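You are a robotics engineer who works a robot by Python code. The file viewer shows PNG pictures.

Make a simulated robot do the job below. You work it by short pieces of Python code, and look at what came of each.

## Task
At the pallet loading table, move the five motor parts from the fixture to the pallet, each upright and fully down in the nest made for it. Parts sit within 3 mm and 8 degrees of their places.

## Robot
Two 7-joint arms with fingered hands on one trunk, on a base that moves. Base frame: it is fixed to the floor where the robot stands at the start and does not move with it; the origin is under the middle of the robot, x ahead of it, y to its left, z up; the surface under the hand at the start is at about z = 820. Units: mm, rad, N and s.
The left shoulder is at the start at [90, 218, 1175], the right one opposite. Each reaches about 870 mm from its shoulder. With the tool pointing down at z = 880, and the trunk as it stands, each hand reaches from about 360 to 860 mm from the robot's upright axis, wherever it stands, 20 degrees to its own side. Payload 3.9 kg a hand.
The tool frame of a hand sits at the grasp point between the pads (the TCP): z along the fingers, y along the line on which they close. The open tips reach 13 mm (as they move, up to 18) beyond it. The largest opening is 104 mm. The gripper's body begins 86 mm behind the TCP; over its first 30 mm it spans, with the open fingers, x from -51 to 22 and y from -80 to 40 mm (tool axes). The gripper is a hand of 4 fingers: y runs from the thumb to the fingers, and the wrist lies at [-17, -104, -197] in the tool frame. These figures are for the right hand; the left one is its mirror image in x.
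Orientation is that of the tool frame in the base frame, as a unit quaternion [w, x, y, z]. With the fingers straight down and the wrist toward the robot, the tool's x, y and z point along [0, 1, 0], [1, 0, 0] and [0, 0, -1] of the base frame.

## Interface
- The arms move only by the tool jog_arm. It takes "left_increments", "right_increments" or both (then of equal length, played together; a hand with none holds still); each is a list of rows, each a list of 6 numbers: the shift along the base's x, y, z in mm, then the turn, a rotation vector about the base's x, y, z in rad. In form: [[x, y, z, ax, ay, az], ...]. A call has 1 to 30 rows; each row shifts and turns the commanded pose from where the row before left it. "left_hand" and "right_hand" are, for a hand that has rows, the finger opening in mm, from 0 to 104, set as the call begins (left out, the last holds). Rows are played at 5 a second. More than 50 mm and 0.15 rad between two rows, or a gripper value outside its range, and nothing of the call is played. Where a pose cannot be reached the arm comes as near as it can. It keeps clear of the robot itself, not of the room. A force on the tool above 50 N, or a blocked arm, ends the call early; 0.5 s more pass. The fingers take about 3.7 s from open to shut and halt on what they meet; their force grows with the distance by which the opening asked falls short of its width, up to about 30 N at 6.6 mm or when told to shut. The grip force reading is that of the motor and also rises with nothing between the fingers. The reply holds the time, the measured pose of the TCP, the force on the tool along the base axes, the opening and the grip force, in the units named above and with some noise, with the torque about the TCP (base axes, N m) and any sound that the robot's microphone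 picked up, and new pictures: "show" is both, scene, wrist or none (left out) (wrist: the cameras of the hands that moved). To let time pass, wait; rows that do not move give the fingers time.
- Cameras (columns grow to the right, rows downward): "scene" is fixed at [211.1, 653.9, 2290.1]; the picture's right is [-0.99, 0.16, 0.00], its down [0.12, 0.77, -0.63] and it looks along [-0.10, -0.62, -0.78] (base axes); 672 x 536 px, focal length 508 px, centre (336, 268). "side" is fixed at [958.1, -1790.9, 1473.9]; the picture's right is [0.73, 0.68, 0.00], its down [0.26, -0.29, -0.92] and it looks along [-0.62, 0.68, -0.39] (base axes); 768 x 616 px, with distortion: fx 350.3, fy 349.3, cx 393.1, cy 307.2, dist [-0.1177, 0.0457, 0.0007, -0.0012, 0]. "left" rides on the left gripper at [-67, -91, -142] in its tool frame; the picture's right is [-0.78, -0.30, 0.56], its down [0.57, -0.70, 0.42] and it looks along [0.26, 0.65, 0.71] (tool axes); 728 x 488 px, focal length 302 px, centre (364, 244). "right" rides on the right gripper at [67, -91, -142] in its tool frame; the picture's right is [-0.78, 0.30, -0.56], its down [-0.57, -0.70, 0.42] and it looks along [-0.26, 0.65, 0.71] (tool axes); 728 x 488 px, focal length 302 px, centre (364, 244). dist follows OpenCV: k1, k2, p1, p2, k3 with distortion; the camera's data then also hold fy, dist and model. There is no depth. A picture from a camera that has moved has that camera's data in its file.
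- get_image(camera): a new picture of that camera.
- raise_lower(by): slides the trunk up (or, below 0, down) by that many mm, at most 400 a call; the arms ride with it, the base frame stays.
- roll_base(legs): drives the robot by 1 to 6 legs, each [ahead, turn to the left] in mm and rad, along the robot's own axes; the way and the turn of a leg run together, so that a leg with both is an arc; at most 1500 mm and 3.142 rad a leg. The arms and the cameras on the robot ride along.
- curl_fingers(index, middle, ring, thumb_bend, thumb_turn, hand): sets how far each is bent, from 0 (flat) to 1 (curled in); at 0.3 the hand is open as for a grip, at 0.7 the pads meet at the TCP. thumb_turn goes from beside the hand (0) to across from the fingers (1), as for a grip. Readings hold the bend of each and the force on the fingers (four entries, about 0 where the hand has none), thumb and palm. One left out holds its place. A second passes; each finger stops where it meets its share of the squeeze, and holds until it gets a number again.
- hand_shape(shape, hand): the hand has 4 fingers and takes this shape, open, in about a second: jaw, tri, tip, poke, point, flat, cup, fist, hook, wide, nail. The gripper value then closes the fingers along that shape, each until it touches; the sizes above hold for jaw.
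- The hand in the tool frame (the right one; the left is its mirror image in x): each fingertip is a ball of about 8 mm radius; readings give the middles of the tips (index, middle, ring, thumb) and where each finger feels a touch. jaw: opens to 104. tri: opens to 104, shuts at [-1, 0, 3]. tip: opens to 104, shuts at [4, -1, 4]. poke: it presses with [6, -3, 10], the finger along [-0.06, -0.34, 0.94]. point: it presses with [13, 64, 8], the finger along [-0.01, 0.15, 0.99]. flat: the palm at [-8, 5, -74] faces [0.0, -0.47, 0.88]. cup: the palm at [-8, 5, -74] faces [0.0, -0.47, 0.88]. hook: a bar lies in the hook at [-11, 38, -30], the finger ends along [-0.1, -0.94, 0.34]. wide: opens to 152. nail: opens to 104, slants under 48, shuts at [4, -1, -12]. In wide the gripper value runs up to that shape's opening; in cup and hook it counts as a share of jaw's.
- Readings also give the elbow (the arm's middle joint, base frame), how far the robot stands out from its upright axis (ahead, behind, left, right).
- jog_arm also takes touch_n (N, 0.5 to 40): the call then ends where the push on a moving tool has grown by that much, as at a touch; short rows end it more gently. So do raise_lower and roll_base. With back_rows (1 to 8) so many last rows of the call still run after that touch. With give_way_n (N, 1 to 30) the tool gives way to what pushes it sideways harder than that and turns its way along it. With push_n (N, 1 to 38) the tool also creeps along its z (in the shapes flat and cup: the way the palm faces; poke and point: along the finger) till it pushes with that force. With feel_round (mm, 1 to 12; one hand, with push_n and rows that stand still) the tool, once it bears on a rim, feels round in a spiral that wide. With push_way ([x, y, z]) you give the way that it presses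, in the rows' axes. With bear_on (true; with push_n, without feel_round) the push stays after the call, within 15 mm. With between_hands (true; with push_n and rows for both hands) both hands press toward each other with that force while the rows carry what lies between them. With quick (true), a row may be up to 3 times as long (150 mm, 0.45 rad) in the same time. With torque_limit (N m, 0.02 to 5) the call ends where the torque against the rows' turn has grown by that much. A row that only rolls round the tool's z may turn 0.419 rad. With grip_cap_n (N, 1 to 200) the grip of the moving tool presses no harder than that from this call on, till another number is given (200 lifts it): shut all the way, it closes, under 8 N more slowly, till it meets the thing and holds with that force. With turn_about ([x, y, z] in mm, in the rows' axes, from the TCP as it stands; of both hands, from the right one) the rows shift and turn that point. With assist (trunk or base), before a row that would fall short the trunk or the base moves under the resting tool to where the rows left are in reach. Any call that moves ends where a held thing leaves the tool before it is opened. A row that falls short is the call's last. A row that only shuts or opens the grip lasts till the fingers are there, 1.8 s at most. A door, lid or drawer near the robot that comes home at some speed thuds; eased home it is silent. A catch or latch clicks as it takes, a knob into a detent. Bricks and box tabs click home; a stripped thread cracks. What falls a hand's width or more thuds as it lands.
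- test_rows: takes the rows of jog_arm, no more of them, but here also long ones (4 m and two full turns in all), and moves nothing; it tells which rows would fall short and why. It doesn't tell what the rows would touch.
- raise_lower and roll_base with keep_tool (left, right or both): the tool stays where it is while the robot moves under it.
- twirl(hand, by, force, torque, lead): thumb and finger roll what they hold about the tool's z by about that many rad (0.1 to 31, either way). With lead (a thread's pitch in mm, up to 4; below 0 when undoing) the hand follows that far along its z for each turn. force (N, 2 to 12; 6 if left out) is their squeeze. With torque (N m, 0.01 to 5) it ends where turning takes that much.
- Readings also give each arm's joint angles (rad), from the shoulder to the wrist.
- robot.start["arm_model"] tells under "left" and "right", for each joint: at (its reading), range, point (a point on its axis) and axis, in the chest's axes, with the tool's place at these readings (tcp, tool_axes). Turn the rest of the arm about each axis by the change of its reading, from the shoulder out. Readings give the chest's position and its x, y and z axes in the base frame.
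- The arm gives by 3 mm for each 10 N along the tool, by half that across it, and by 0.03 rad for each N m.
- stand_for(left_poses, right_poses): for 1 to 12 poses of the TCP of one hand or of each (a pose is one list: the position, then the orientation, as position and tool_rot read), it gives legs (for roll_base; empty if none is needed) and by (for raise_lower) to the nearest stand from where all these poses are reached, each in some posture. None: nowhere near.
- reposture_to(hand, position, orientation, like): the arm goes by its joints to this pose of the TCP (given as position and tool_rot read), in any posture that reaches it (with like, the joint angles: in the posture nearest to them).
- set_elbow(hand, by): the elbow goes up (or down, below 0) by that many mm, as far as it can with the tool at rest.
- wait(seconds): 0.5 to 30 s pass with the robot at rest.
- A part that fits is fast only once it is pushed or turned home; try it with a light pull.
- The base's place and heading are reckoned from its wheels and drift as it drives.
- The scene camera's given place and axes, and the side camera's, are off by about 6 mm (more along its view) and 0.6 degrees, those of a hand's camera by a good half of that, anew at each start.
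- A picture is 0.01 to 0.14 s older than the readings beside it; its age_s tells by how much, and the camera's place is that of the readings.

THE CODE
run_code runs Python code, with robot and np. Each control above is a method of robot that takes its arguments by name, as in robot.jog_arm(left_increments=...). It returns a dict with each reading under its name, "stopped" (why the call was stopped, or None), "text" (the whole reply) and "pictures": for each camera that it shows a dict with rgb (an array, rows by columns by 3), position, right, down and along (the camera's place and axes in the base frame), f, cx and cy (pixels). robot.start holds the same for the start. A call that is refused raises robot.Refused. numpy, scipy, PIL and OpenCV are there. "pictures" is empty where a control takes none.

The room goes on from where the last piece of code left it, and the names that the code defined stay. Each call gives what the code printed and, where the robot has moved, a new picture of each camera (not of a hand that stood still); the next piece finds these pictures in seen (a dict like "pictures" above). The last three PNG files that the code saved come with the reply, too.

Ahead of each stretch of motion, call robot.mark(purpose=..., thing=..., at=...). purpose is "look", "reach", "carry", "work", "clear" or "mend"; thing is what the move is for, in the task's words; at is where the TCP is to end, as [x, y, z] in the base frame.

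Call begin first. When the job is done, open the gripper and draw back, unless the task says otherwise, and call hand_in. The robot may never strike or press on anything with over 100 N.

Request:
begin()

```text
The code runs in /workdir/runs/start0.
clock: 0.0
left_position: [505.0, 24.8, 1162.7]
left_tool_rot: [0.0, 0.707, 0.707, -0.001]
left_contact_force: [-0.5, 1.0, 0.4]
left_wrist_torque: [0.01, 0.03, 0.02]
left_grip_width: 103.6
left_grasp_force: 0.0
left_shape: jaw
left_bend: [0.3, 0.3, 0.3, 0.3, 0.98]
left_finger forces: [0.0, 0.1, 0.0, 0.0, 0.0, 0.0]
left_fingertips: [[-12.3, 58.3, 3.3], [11.4, 59.9, 3.6], [35.0, 60.2, -0.4], [0.3, -59.4, 1.0]]
left_joint angles: [1.325, 0.731, -0.688, 2.143, 1.063, -2.011, 1.358]
left_elbow: [358.2, 329.9, 1166.0]
right_position: [410.2, -447.8, 1102.6]
right_tool_rot: [0.001, 0.707, 0.707, 0.0]
right_contact_force: [0.2, -0.9, -0.7]
right_wrist_torque: [-0.02, 0.0, -0.04]
right_grip_width: 103.7
right_grasp_force: 0.1
right_shape: jaw
right_bend: [0.3, 0.3, 0.3, 0.3, 0.98]
right_finger forces: [0.0, 0.0, 0.1, 0.0, 0.1, 0.0]
right_fingertips: [[11.9, 59.0, 3.3], [-10.8, 60.0, 4.7], [-35.1, 59.3, -0.6], [-0.3, -60.2, 1.6]]
right_joint angles: [-0.138, 1.098, 0.801, 2.299, 1.325, -1.754, 0.339]
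right_elbow: [59.6, -490.8, 1045.4]
trunk travel left (down, up): [-613.0, 327.0]
robot x, y, heading: [-1.4, -0.2, -0.002]
stands out: [582.0, 235.0, 403.0, 562.0]
chest position: [-0.8, 0.1, 1159.3]
chest axes: [[1.0, 0.0, -0.0001], [0.0, 1.0, 0.0001], [0.0001, -0.0001, 1.0]]
at 0 s; pictures: scene, right, left, side
```

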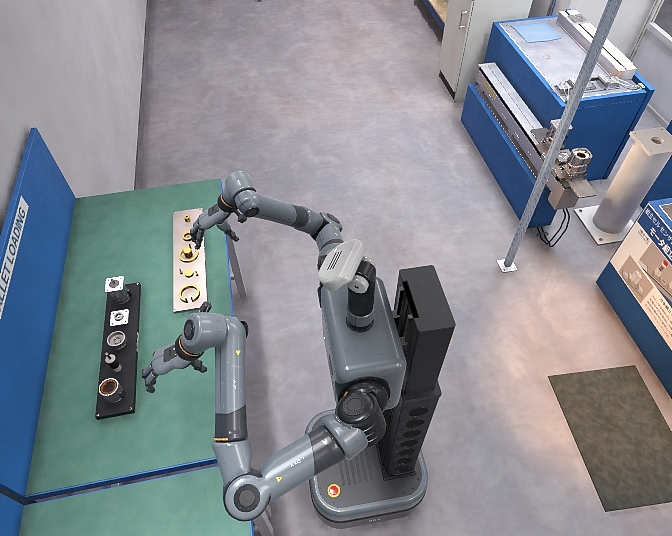

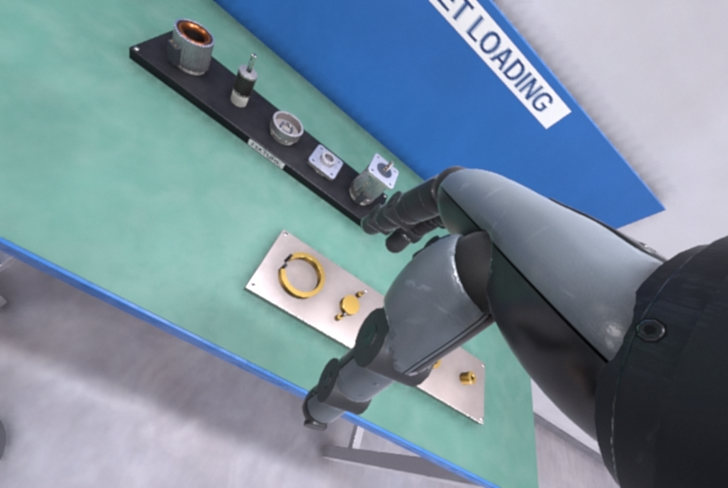

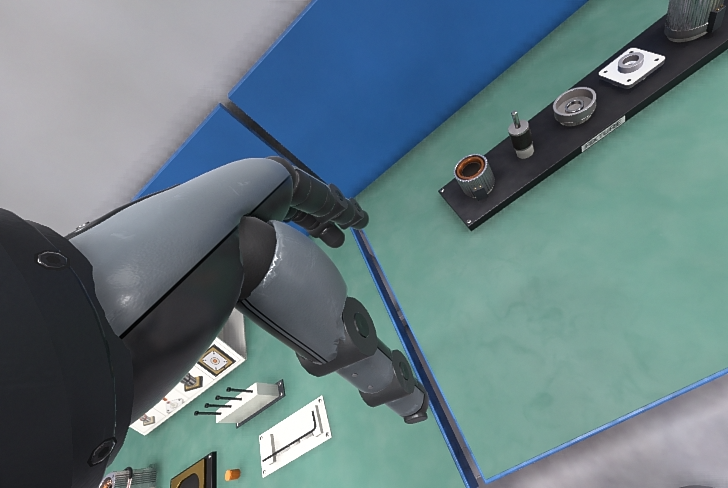

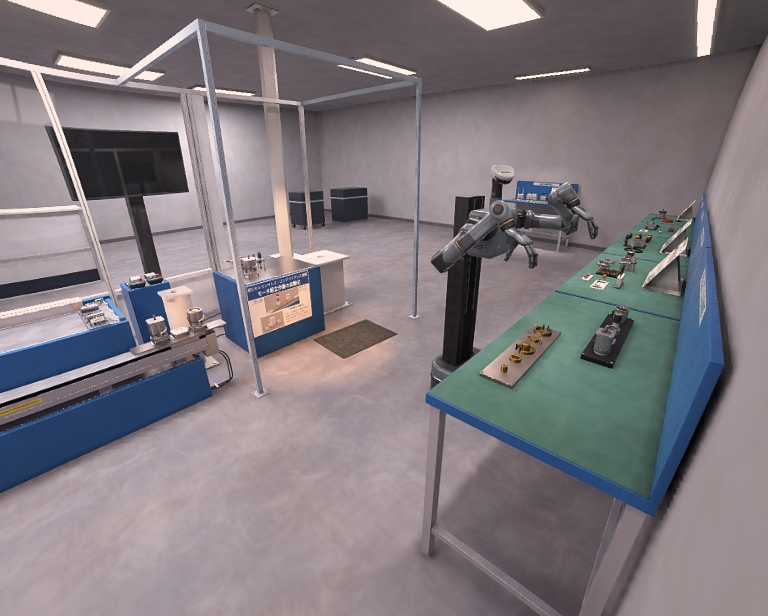

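```python
import numpy as np, cv2
from PIL import Image
print(robot.start.keys())
P=robot.start['pictures']
for k,v in P.items():
    print(k,{a:(b if a!='rgb' else b.shape) for a,b in v.items()})
def crop(img,x0,y0,x1,y1,s,name):
    im=Image.fromarray(img[y0:y1,x0:x1].astype(np.uint8)).resize(((x1-x0)*s,(y1-y0)*s),Image.LANCZOS); im.save(name)
crop(P['scene']['rgb'],80,190,240,430,5,'a.png')
crop(P['right']['rgb'],120,0,520,440,3,'b.png')
crop(P['left']['rgb'],420,0,728,240,4,'c.png')
print(robot.start['arm_model'])
```

```text
dict_keys(['stopped', 'text', 'clock', 'left_position', 'left_tool_rot', 'left_contact_force', 'left_wrist_torque', 'left_grip_width', 'left_grasp_force', 'left_shape', 'left_bend', 'left_finger forces', 'left_fingertips', 'left_joint angles', 'left_elbow', 'right_position', 'right_tool_rot', 'right_contact_force', 'right_wrist_torque', 'right_grip_width', 'right_grasp_force', 'right_shape', 'right_bend', 'right_finger forces', 'right_fingertips', 'right_joint angles', 'right_elbow', 'trunk travel left (down, up)', 'robot x, y, heading', 'stands out', 'chest position', 'chest axes', 'pictures', 'arm_model'])
scene {'position': array([ 211.1,  653.9, 2290.1]), 'right': array([-0.9876,  0.157 ,  0.    ]), 'down': array([ 0.1222,  0.7689, -0.6276]), 'along': array([-0.0985, -0.6198, -0.7786]), 'f': 507.7, 'cx': 336.0, 'cy': 268.0, 'age_s': 0.128, 'rgb': (536, 672, 3)}
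right {'position': array([ 320.9, -380.7, 1244.3]), 'right': array([ 0.2983, -0.7754,  0.5566]), 'down': array([-0.7007, -0.5739, -0.4238]), 'along': array([ 0.6481, -0.2635, -0.7145]), 'f': 302.0, 'cx': 364.0, 'cy': 244.0, 'age_s': 0.131, 'rgb': (488, 728, 3)}
left {'position': array([ 413.9,  -40.7, 1306.7]), 'right': array([-0.2973, -0.7754, -0.5571]), 'down': array([-0.7012,  0.5733, -0.4238]), 'along': array([ 0.648 ,  0.2646, -0.7142]), 'f': 302.0, 'cx': 364.0, 'cy': 244.0, 'age_s': 0.131, 'rgb': (488, 728, 3)}
side {'position': array([  958.1, -1790.9,  1473.9]), 'right': array([0.7349, 0.6781, 0.    ]), 'down': array([ 0.2639, -0.286 , -0.9211]), 'along': array([-0.6247,  0.677 , -0.3892]), 'f': 350.3, 'cx': 393.1, 'cy': 307.2, 'fy': 349.3, 'dist': array([-0.1177,  0.0457,  0.0007, -0.0012,  0.    ]), 'model': 'radial', 'age_s': 0.125, 'rgb': (616, 768, 3)}
{'left': {'at': [1.32401, 0.73042, -0.68714, 2.14379, 1.06221, -2.0101, 1.35804], 'range': [[-1.15192, 2.96706], [-0.40143, 2.56563], [-2.56563, 2.56563], [0.03491, 2.51327], [-2.86234, 2.86234], [-2.00713, 2.00713], [-3.00197, 3.00197]], 'point': [[69.8, 153.7, 0.1], [89.7, 218.6, 14.9], [166.2, 258.9, 7.2], [357.8, 330.4, 3.6], [375.8, 233.4, 58.9], [399.9, 41.4, 200.5], [433.0, 41.4, 156.6]], 'axis': [[0.0, -0.9554, -0.2954], [0.2442, -0.2864, 0.9265], [-0.8812, -0.4643, 0.0887], [0.1579, -0.4662, -0.8705], [0.1033, 0.8845, -0.455], [-0.7808, -0.2112, -0.588], [-0.6016, 0.0004, 0.7988]], 'slides': [False, False, False, False, False, False, False], 'tcp': [504.3, 24.5, 3.9], 'tool_axes': [[0.0002, 1.0, -0.0004], [1.0, -0.0002, -0.0002], [-0.0002, -0.0004, -1.0]]}, 'right': {'at': [-0.13806, 1.09868, 0.80076, 2.29947, 1.32436, -1.75423, 0.3379], 'range': [[-1.15192, 2.96706], [-0.40143, 2.56563], [-2.56563, 2.56563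], [0.03491, 2.51327], [-2.86234, 2.86234], [-2.00713, 2.00713], [-3.00197, 3.00197]], 'point': [[69.8, -153.4, 0.1], [67.0, -222.8, 0.3], [58.7, -299.9, -38.6], [61.9, -490.4, -113.2], [143.7, -481.7, -35.6], [306.2, -464.2, 139.8], [339.3, -464.2, 95.9]], 'axis': [[0.0, -0.9553, 0.2956], [-0.9905, 0.0407, 0.1313], [-0.0959, -0.8887, -0.4484], [-0.6426, -0.2888, 0.7097], [0.631, 0.326, 0.704], [0.2647, -0.9434, 0.1996], [0.6019, -0.0001, -0.7986]], 'slides': [False, False, False, False, False, False, False], 'tcp': [410.7, -447.4, -56.7], 'tool_axes': [[0.0, 1.0, -0.0001], [1.0, 0.0, 0.0001], [0.0001, -0.0001, -1.0]]}}
at 0 s; pictures: a.png, b.png, c.png
```

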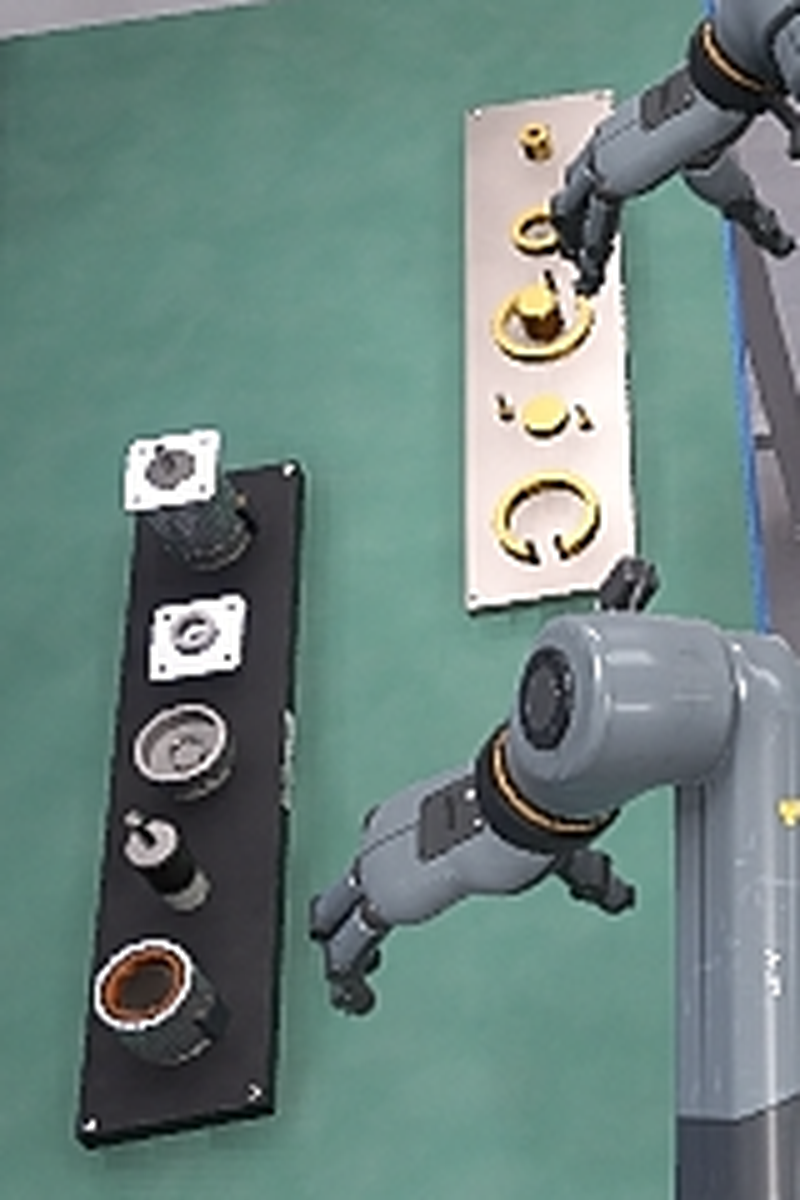

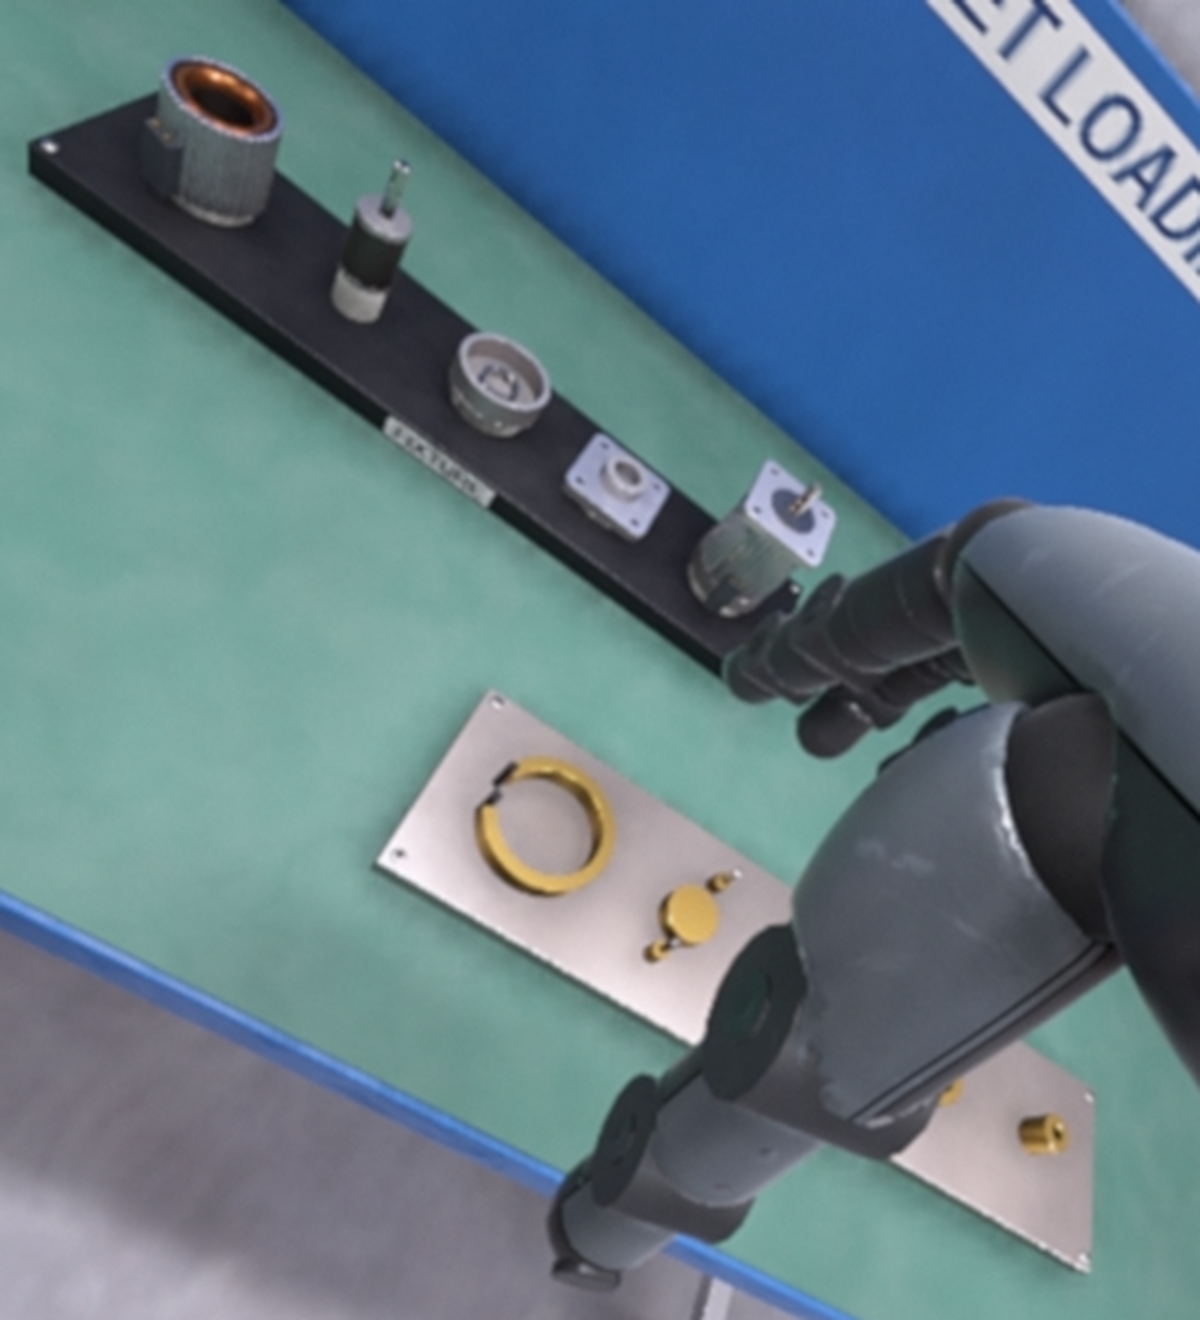

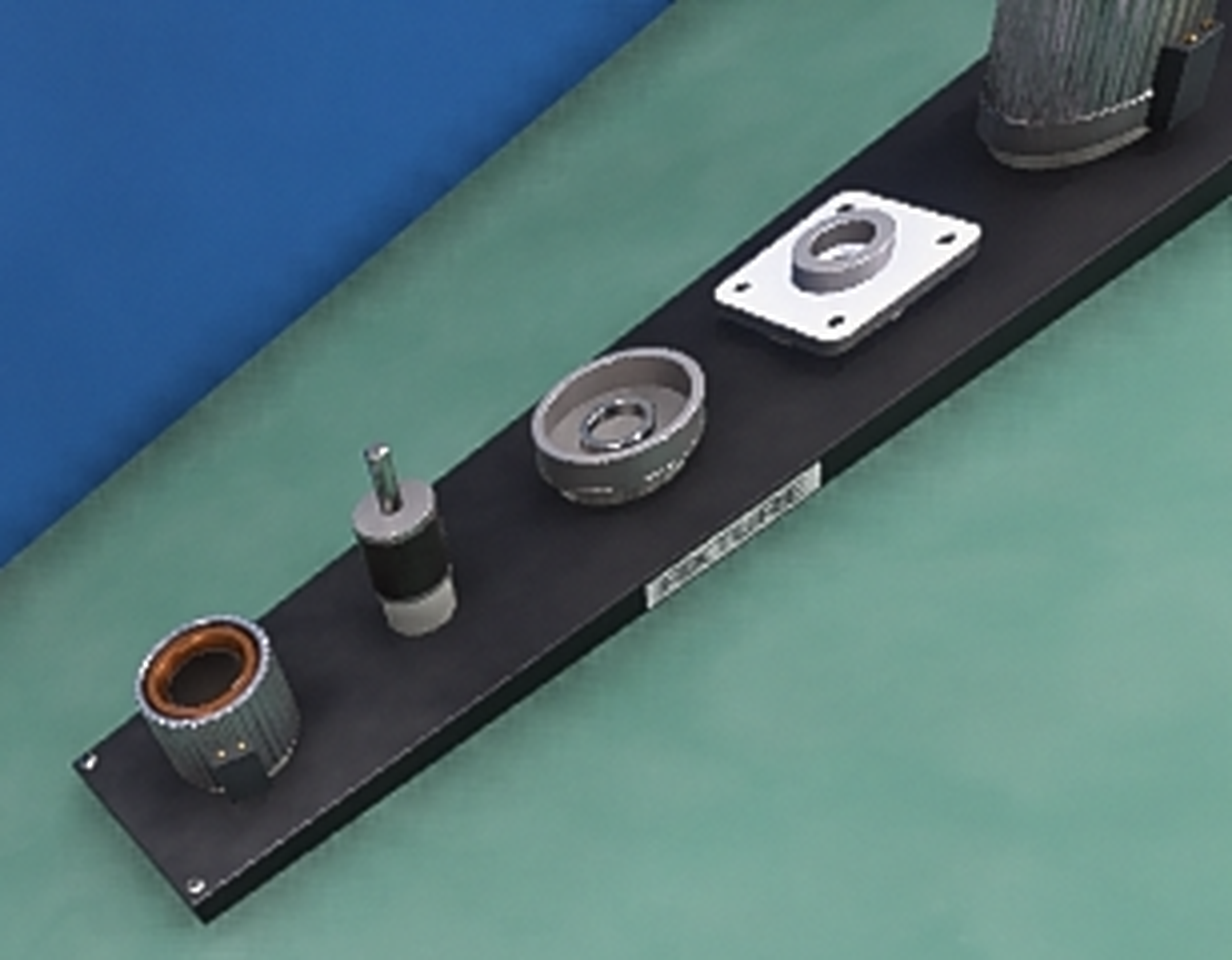

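```python
import time
def grab(cam,n=6):
    ims=[];d=None
    for i in range(n):
        r=robot.get_image(camera=cam)
        d=r['pictures'][cam]
        ims.append(d['rgb'].astype(np.float32))
    d=dict(d); d['rgb']=np.mean(ims,0); d['ims']=ims
    return d
t=time.time()
S0={c:grab(c,8) for c in ['scene','side','left','right']}
print(time.time()-t)
for c in S0: print(c, np.std(S0[c]['ims'],0).mean(), S0[c]['position'])
def crop(img,x0,y0,x1,y1,s,name,grid=0,gamma=1.0):
    a=np.clip(img[y0:y1,x0:x1],0,255).astype(np.float32)
    a=255*(a/255)**gamma
    a=cv2.resize(a,None,fx=s,fy=s,interpolation=cv2.INTER_CUBIC)
    a=np.clip(a,0,255).astype(np.uint8).copy()
    if grid:
        for x in range((x0//grid+1)*grid,x1,grid):
            X=int((x-x0+0.5)*s); cv2.line(a,(X,0),(X,8),(255,255,0),1); cv2.putText(a,str(x),(X-12,20),0,0.4,(255,255,0),1)
        for y in range((y0//grid+1)*grid,y1,grid):
            Y=int((y-y0+0.5)*s); cv2.line(a,(0,Y),(8,Y),(255,255,0),1); cv2.putText(a,str(y),(10,Y+4),0,0.4,(255,255,0),1)
    Image.fromarray(a).save(name); return a
crop(S0['scene']['rgb'],165,200,215,320,10,'a.png',10)
crop(S0['side']['rgb'],470,295,650,395,7,'b.png',10)
crop(S0['right']['rgb'],240,220,380,340,8,'c.png',10)
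```

```text
20.16102170944214
scene 0.6896406 [ 211.1  653.9 2290.1]
side 0.689135 [  958.1 -1790.9  1473.9]
left 6.400746 [ 413.9  -40.7 1306.7]
right 6.900118 [ 320.9 -380.7 1244.3]
at 0 s; pictures: a.png, b.png, c.png
```

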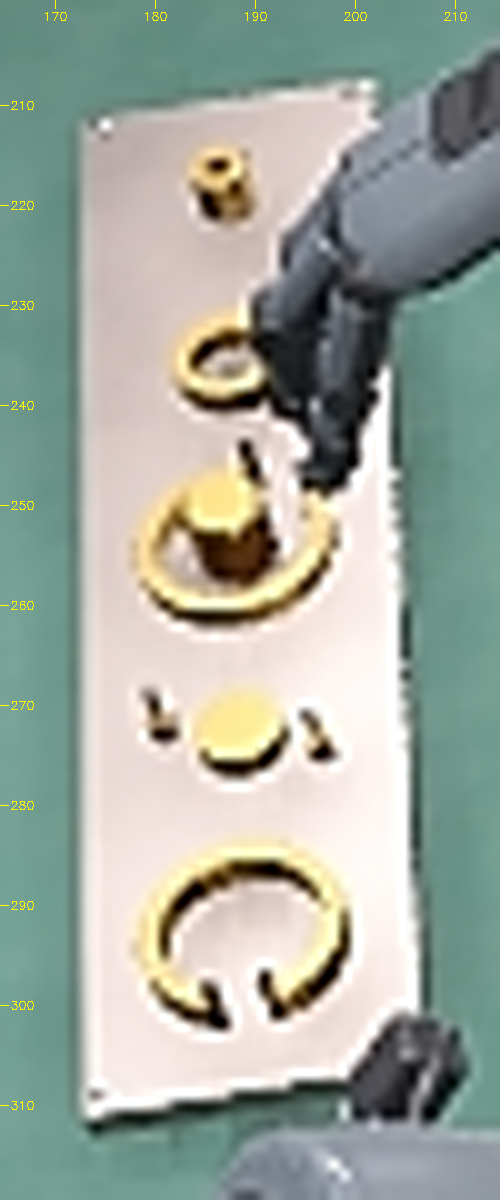

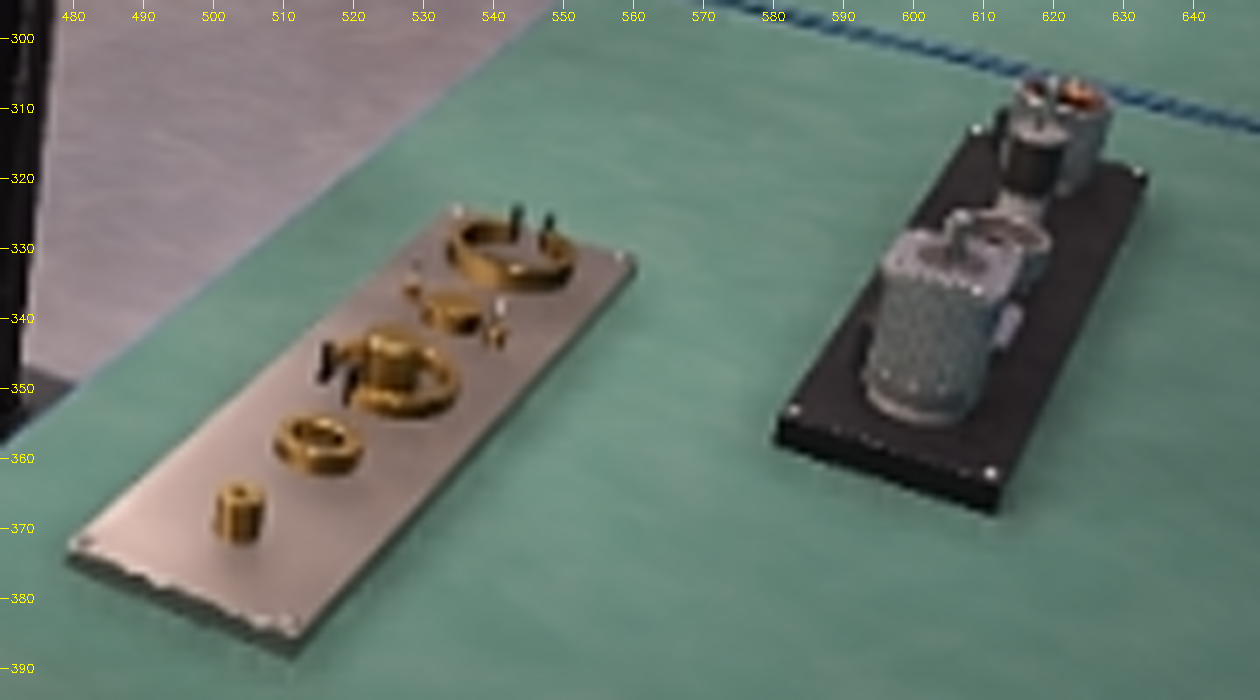

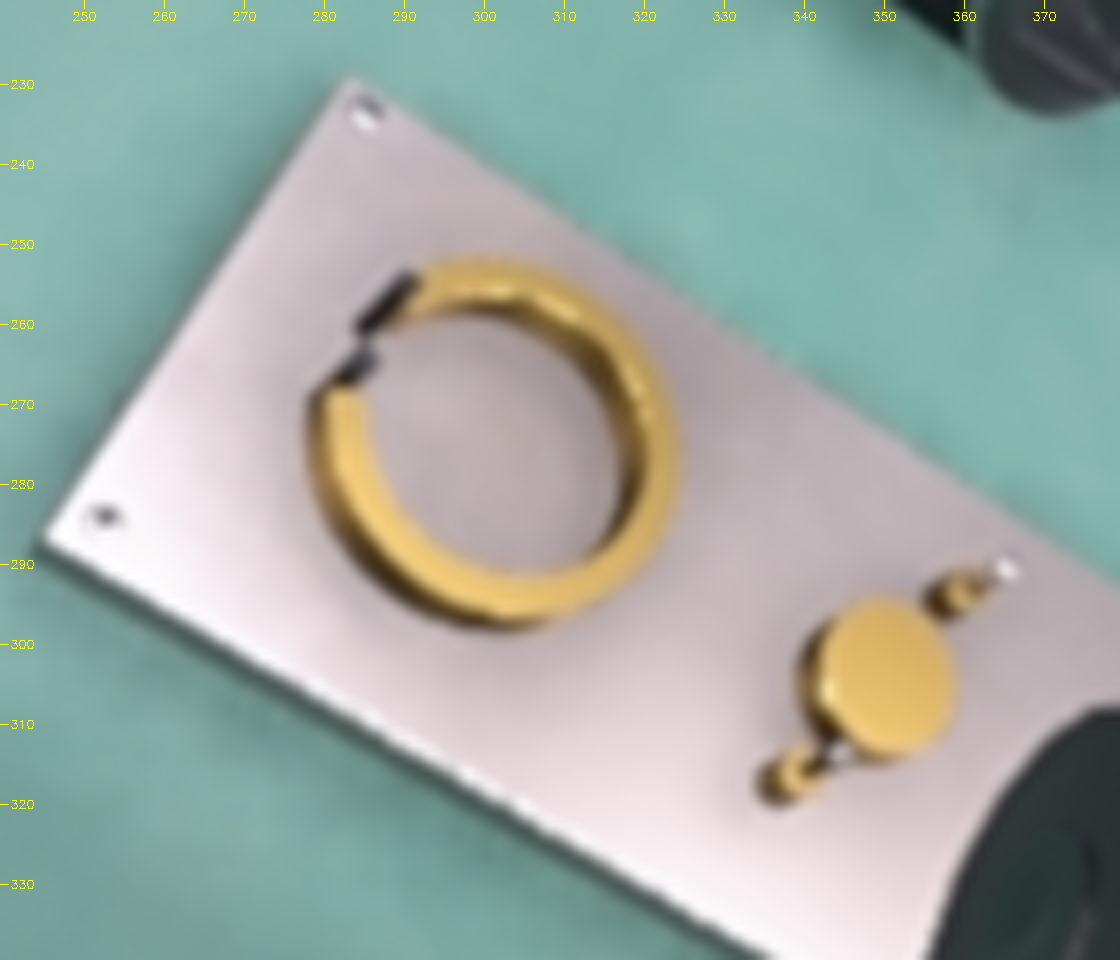

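```python
crop(S0['right']['rgb'],120,5,280,125,8,'a.png',10,0.7)
crop(S0['right']['rgb'],260,95,420,235,8,'b.png',10,0.7)
crop(S0['right']['rgb'],420,340,500,435,10,'c.png',10)
print([im.mean() for im in S0['right']['ims']])
```

```text
[np.float32(122.75706), np.float32(120.15257), np.float32(137.51775), np.float32(129.22874), np.float32(134.86078), np.float32(130.81079), np.float32(136.03096), np.float32(119.029)]
at 0 s; pictures: a.png, b.png, c.png
```

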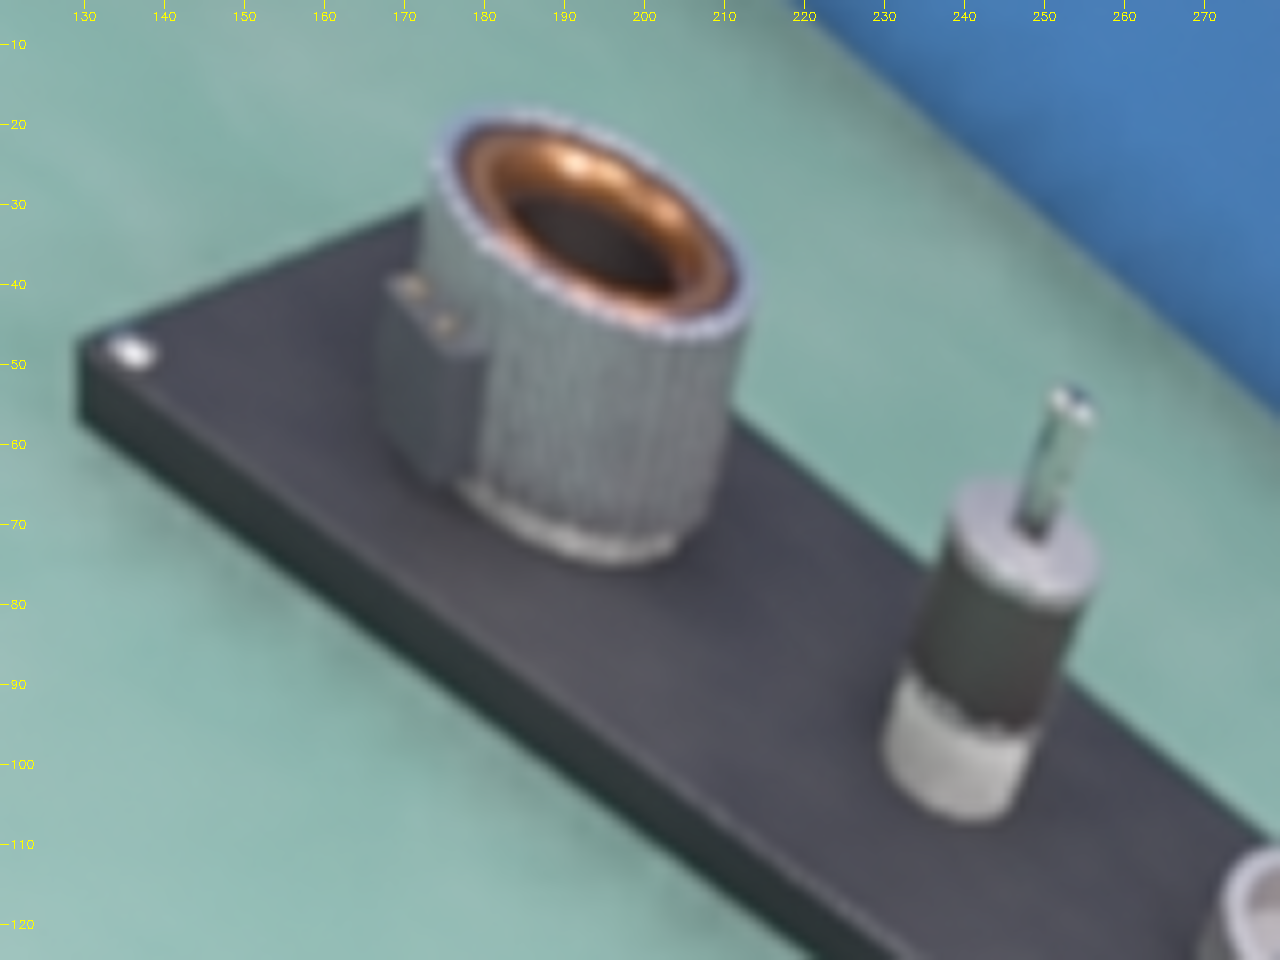

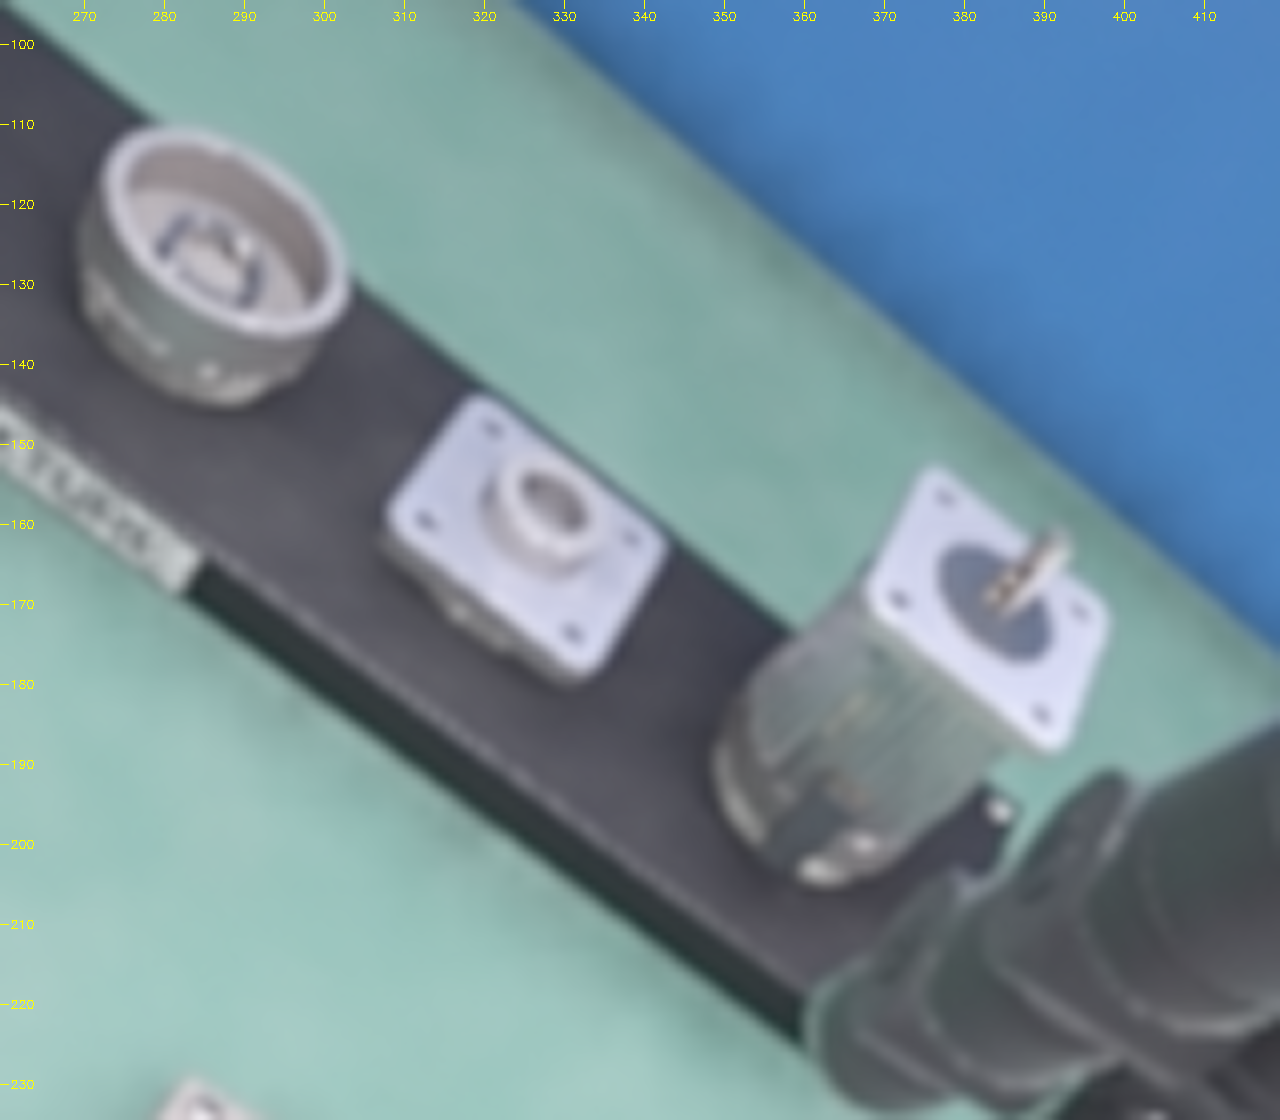

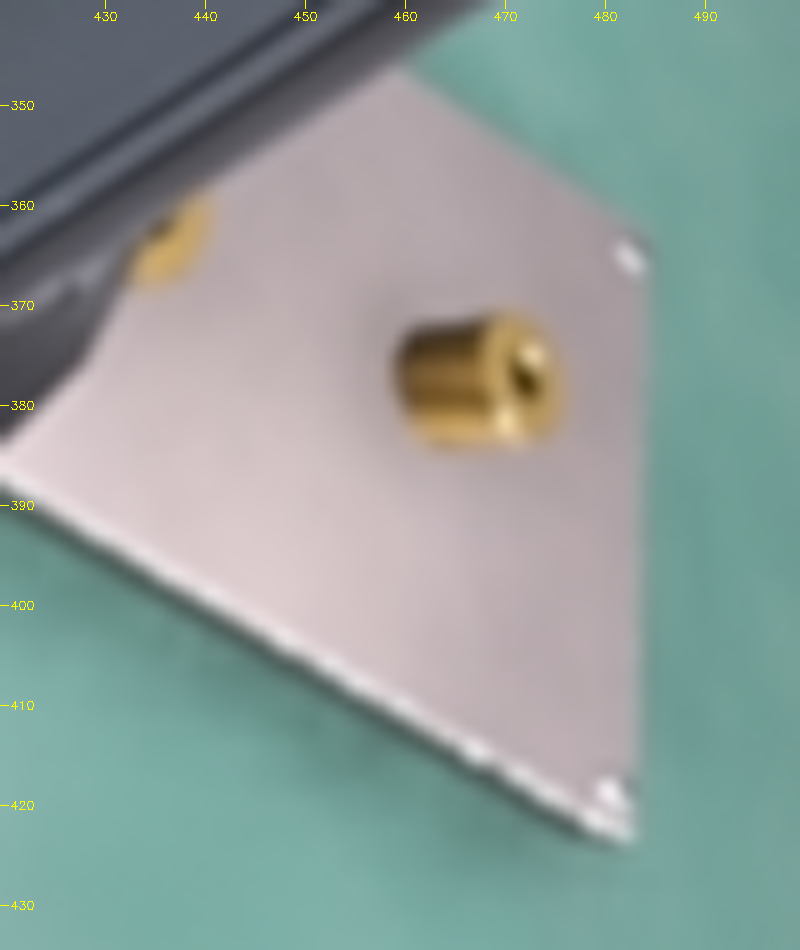

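```python
crop(S0['left']['rgb'],430,100,560,240,8,'a.png',10,0.7)
crop(S0['left']['rgb'],540,0,728,160,7,'b.png',10,0.7)
crop(S0['scene']['rgb'],88,270,150,425,8,'c.png',10,0.7)
```

```text
at 0 s; pictures: a.png, b.png, c.png
```

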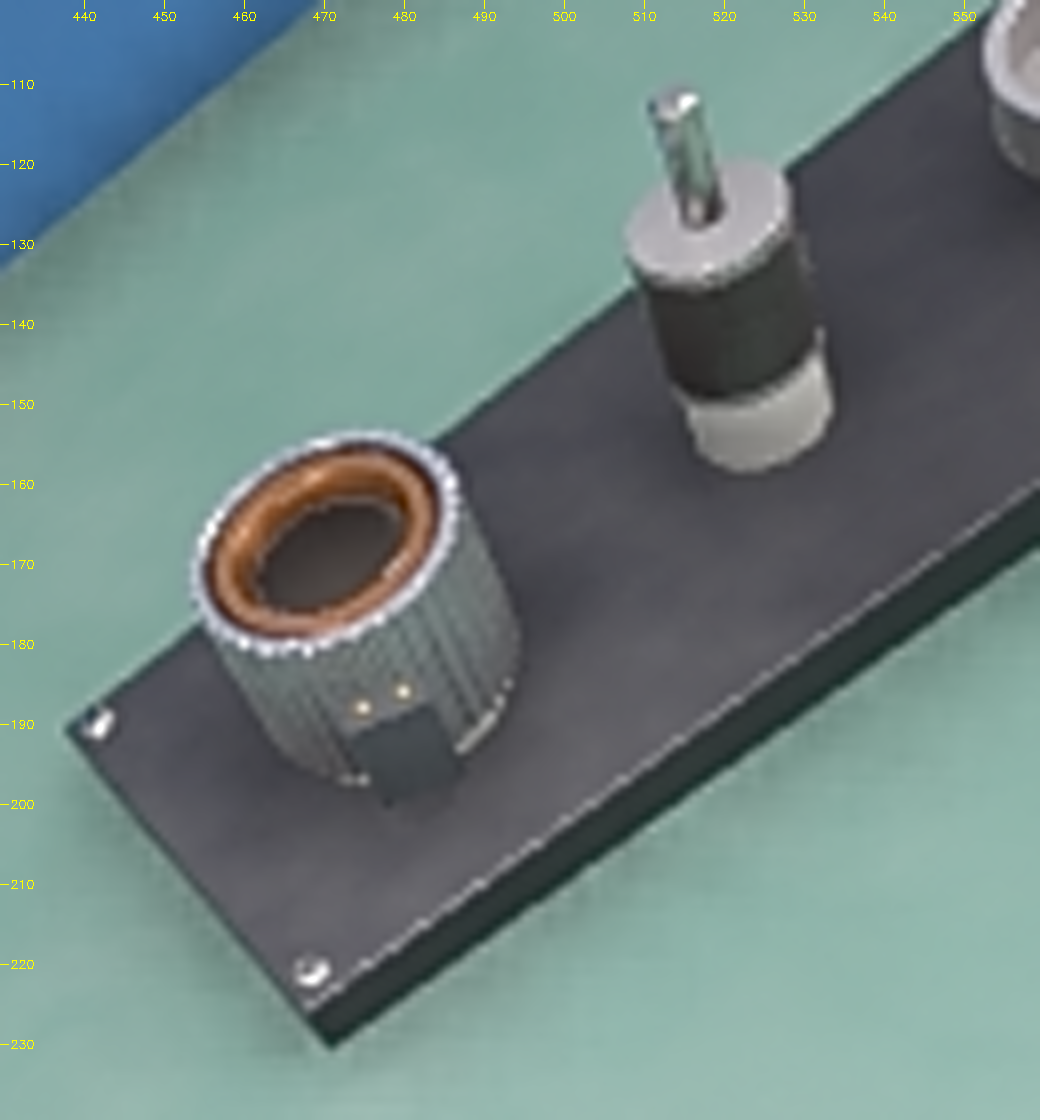

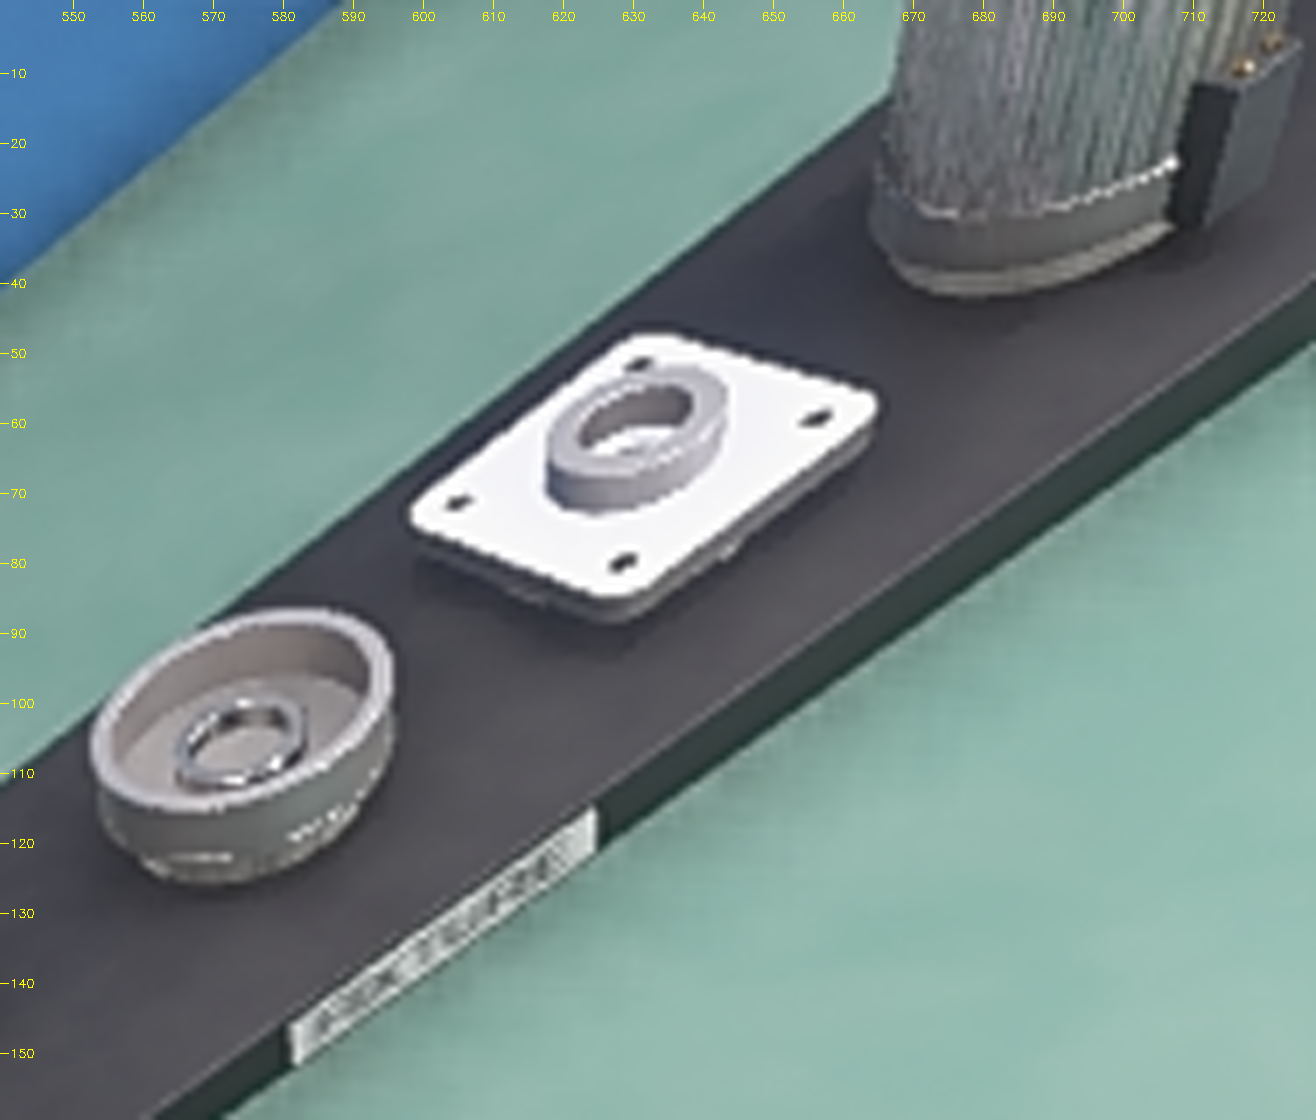

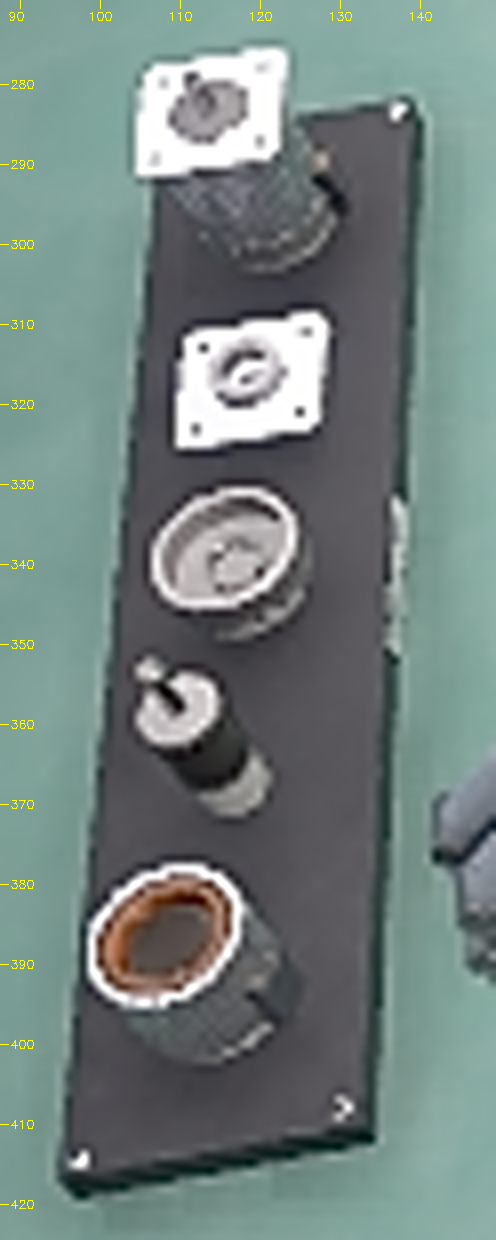

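```python
from scipy.spatial.transform import Rotation as Rot
from scipy.optimize import least_squares
np.set_printoptions(precision=2,suppress=True,linewidth=160)
def camR(c): 
    R=np.array([c['right'],c['down'],c['along']]).T
    u,s,vt=np.linalg.svd(R); return u@vt
def mkcam(c,d=np.zeros(6)):
    R=camR(c); 
    o=dict(p=np.array(c['position'])+R@d[:3],R=R@Rot.from_rotvec(d[3:]).as_matrix(),f=c['f'],fy=c.get('fy',c['f']),cx=c['cx']-0.5,cy=c['cy']-0.5,dist=c.get('dist'),rgb=c['rgb'])
    return o
def proj(c,X):
    X=np.atleast_2d(X); q=(X-c['p'])@c['R']; x=q[:,0]/q[:,2]; y=q[:,1]/q[:,2]
    if c['dist'] is not None:
        k1,k2,p1,p2,k3=c['dist']; r2=x*x+y*y; g=1+k1*r2+k2*r2**2+k3*r2**3
        x,y=x*g+2*p1*x*y+p2*(r2+2*x*x), y*g+p1*(r2+2*y*y)+2*p2*x*y
    return np.c_[c['cx']+c['f']*x,c['cy']+c['fy']*y]
def ray(c,uv):
    uv=np.atleast_2d(np.array(uv,float))
    if c['dist'] is not None:
        K=np.array([[c['f'],0,c['cx']],[0,c['fy'],c['cy']],[0,0,1]])
        n=cv2.undistortPoints(uv[:,None,:],K,np.array(c['dist']))[:,0]
    else: n=np.c_[(uv[:,0]-c['cx'])/c['f'],(uv[:,1]-c['cy'])/c['fy']]
    d=np.c_[n,np.ones(len(n))]@c['R'].T
    return d/np.linalg.norm(d,axis=1,keepdims=True)
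def onz(c,uv,z):
    d=ray(c,uv); t=(z-c['p'][2])/d[:,2]; return c['p']+d*t[:,None]
def tri(cs,uvs):
    A=np.zeros((3,3));b=np.zeros(3)
    for c,uv in zip(cs,uvs):
        d=ray(c,uv)[0]; M=np.eye(3)-np.outer(d,d); A+=M;b+=M@c['p']
    return np.linalg.solve(A,b)
OBS={
'F1':dict(right=(136,48.5),left=(468.4,220.9),scene=(130.25,407.9),side=(609.1,313.1)),
'F2':dict(left=(441.6,189.75),scene=(97.25,414.5),side=(632.2,319.2)),
'F3':dict(scene=(137.25,283.25),side=(583.1,353.1)),
'F4':dict(right=(384.5,195.5),side=(611.1,361.9)),
'H1':dict(right=(312.75,159.6),left=(628.4,79.9),scene=(125,321)),
'H2':dict(right=(321,148),left=(604.8,71.2),scene=(112,323.1)),
'H3':dict(right=(331.1,173.75),left=(656.2,59.2),scene=(125.9,310.9)),
'H4':dict(right=(338.4,161.75),left=(630.8,51.4),scene=(112.9,312.9)),
'M1':dict(right=(371.9,169.25),scene=(120,287.1)),
'M2':dict(right=(377.75,156.6),scene=(106.9,289.4)),
'M3':dict(right=(389.75,183.6),scene=(120.5,277.9)),
'M4':dict(right=(394.5,170.9),scene=(107.9,279.9)),
'Rtip':dict(right=(253.5,54.9),left=(513.75,112.5),scene=(106.25,353)),
'P1':dict(right=(252.6,284),side=(535.1,324.6)),
'P2':dict(right=(285.25,233.5),scene=(174.1,309.2),side=(558.1,331.5)),
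'P3':dict(right=(480.6,418.7),scene=(199.4,208.8),side=(481.8,371.8)),
'P4':dict(right=(482.5,365.3),scene=(174.9,211.9),side=(510.4,383.4)),
'Bush':dict(right=(472,377.2),scene=(186.2,216),side=(503.8,364.9)),
'Disc':dict(right=(350.4,304.1),scene=(188.3,272),side=(534.5,338.4)),
'St1':dict(right=(171.0,40.5),left=(474.9,187.9)),
'St2':dict(right=(175.2,44.9),left=(479.9,185.9)),
}
names=list(OBS); cn=['scene','side','left','right']
C0={c:mkcam(S0[c]) for c in cn}
X0=np.array([tri([C0[c] for c in OBS[n]],list(OBS[n].values())) for n in names])
def res(x):
    D=x[:24].reshape(4,6); X=x[24:].reshape(-1,3)
    C={c:mkcam(S0[c],D[i]) for i,c in enumerate(cn)}
    r=[]
    for n,P_ in zip(names,X):
        for c,uv in OBS[n].items(): r+=list((proj(C[c],P_)[0]-uv)/0.3)
    for i,c in enumerate(cn):
        k=1 if i<2 else 0.55
        r+=list(D[i,:3]/(4*k))+list(D[i,3:]/(0.007*k))
    return np.array(r)
s=least_squares(res,np.r_[np.zeros(24),X0.ravel()],x_scale='jac')
D=s.x[:24].reshape(4,6); X=s.x[24:].reshape(-1,3)
print(np.c_[D[:,:3],np.degrees(D[:,3:])], np.sqrt(np.mean(s.fun**2)))
for n,a,b in zip(names,X,X0): print(n,a,b)
C1={c:mkcam(S0[c],D[i]) for i,c in enumerate(cn)}
LM=dict(zip(names,X))
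```

```text
[[ 0.05 -1.3  -0.85 -0.48 -0.04  0.98]
 [ 1.48 -0.27  1.18 -0.05 -0.1  -0.05]
 [-0.64  1.23  0.88 -0.22 -0.14  0.17]
 [ 1.68  0.86  0.23 -0.17  0.24 -0.29]] 0.5125049320255136
F1 [730.17 -62.07 839.55] [727.57 -62.81 842.38]
F2 [827.58 -59.23 838.04] [825.82 -61.18 838.02]
F3 [ 742.83 -538.24  839.98] [ 742.38 -539.61  840.54]
F4 [ 839.13 -535.82  840.63] [ 840.43 -531.51  838.84]
H1 [ 765.75 -370.56  856.2 ] [ 758.1  -366.49  865.69]
H2 [ 808.23 -369.37  855.98] [ 800.02 -365.29  865.23]
H3 [ 766.88 -412.61  856.16] [ 759.18 -407.7   865.67]
H4 [ 809.22 -411.62  856.1 ] [ 801.45 -406.85  865.03]
M1 [ 767.32 -462.5   924.17] [ 762.01 -458.12  928.89]
M2 [ 810.23 -461.33  923.68] [ 804.96 -456.81  927.65]
M3 [ 770.37 -504.79  922.82] [ 765.61 -500.    926.77]
M4 [ 811.98 -503.68  922.6 ] [ 807.31 -498.91  925.95]
Rtip [ 781.6  -206.57  934.69] [ 774.36 -205.24  941.57]
P1 [ 508.32 -409.03  832.44] [ 509.02 -404.29  831.46]
P2 [ 609.69 -406.75  833.06] [ 607.85 -405.38  834.8 ]
P3 [ 519.69 -884.69  833.87] [ 521.51 -885.19  834.3 ]
P4 [ 620.32 -882.71  834.35] [ 621.32 -882.92  834.34]
Bush [ 568.86 -829.93  855.61] [ 569.8  -830.25  855.85]
Disc [ 562.22 -554.15  843.04] [ 561.64 -553.12  844.53]
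St1 [ 749.04 -100.84  880.53] [ 741.59 -102.77  891.03]
St2 [ 747.1  -108.88  880.17] [ 739.68 -110.63  890.63]
at 0 s; pictures: none, as the robot has not moved
```

```python
def topview(c,cx,cy,z,half=50,s=5,gamma=0.8,tick=10):
    # picture up = +x, picture left = +y
    n=int(2*half*s); g=(np.arange(n)+0.5)/s-half
    U,V=np.meshgrid(g,g)
    W=np.c_[(cx-V).ravel(),(cy-U).ravel(),np.full(n*n,z)]
    uv=proj(c,W).reshape(n,n,2).astype(np.float32)
    a=cv2.remap(c['rgb'].astype(np.float32),uv[...,0],uv[...,1],cv2.INTER_CUBIC)
    a=(255*(np.clip(a,0,255)/255)**gamma).astype(np.uint8).copy()
    if tick:
        for i in np.arange(-(half//tick)*tick,half+1,tick):
            for j in np.arange(-(half//tick)*tick,half+1,tick):
                cv2.circle(a,(int((i+half)*s),int((j+half)*s)),2 if (i==0 and j==0) else 1,(255,0,0),-1)
    return a
def save(a,name): Image.fromarray(a).save(name)
def tile(L,cols):
    h=max(a.shape[0] for a in L); w=max(a.shape[1] for a in L)
    rows=(len(L)+cols-1)//cols; o=np.zeros((rows*h,cols*w,3),np.uint8)
    for i,a in enumerate(L): o[(i//cols)*h:(i//cols)*h+a.shape[0],(i%cols)*w:(i%cols)*w+a.shape[1]]=a
    return o
save(tile([topview(C1['right'],560,-462,845),topview(C1['right'],562,-554,843),topview(C1['scene'],564.5,-646,840),topview(C1['scene'],566.7,-738,843),topview(C1['right'],569,-830,855),topview(C1['side'],564.5,-646,840)],3),'a.png')
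save(tile([topview(C1['left'],780,-115,898),topview(C1['left'],782,-207,900),topview(C1['left'],785,-299,868),topview(C1['right'],780,-115,898),topview(C1['right'],782,-207,900),topview(C1['right'],785,-299,868)],3),'b.png')
save(tile([topview(C1['left'],787.5,-391,856),topview(C1['right'],790,-483,923)],2),'c.png')
print('table edge',onz(C1['scene'],[(221,180),(232,315),(76,198),(216,462)],820))
```

```text
table edge [[  432.12 -1058.89   820.  ]
 [  416.35  -355.8    820.  ]
 [ 1034.16 -1057.25   820.  ]
 [  483.53   136.66   820.  ]]
at 0 s; pictures: a.png, b.png, c.png
```

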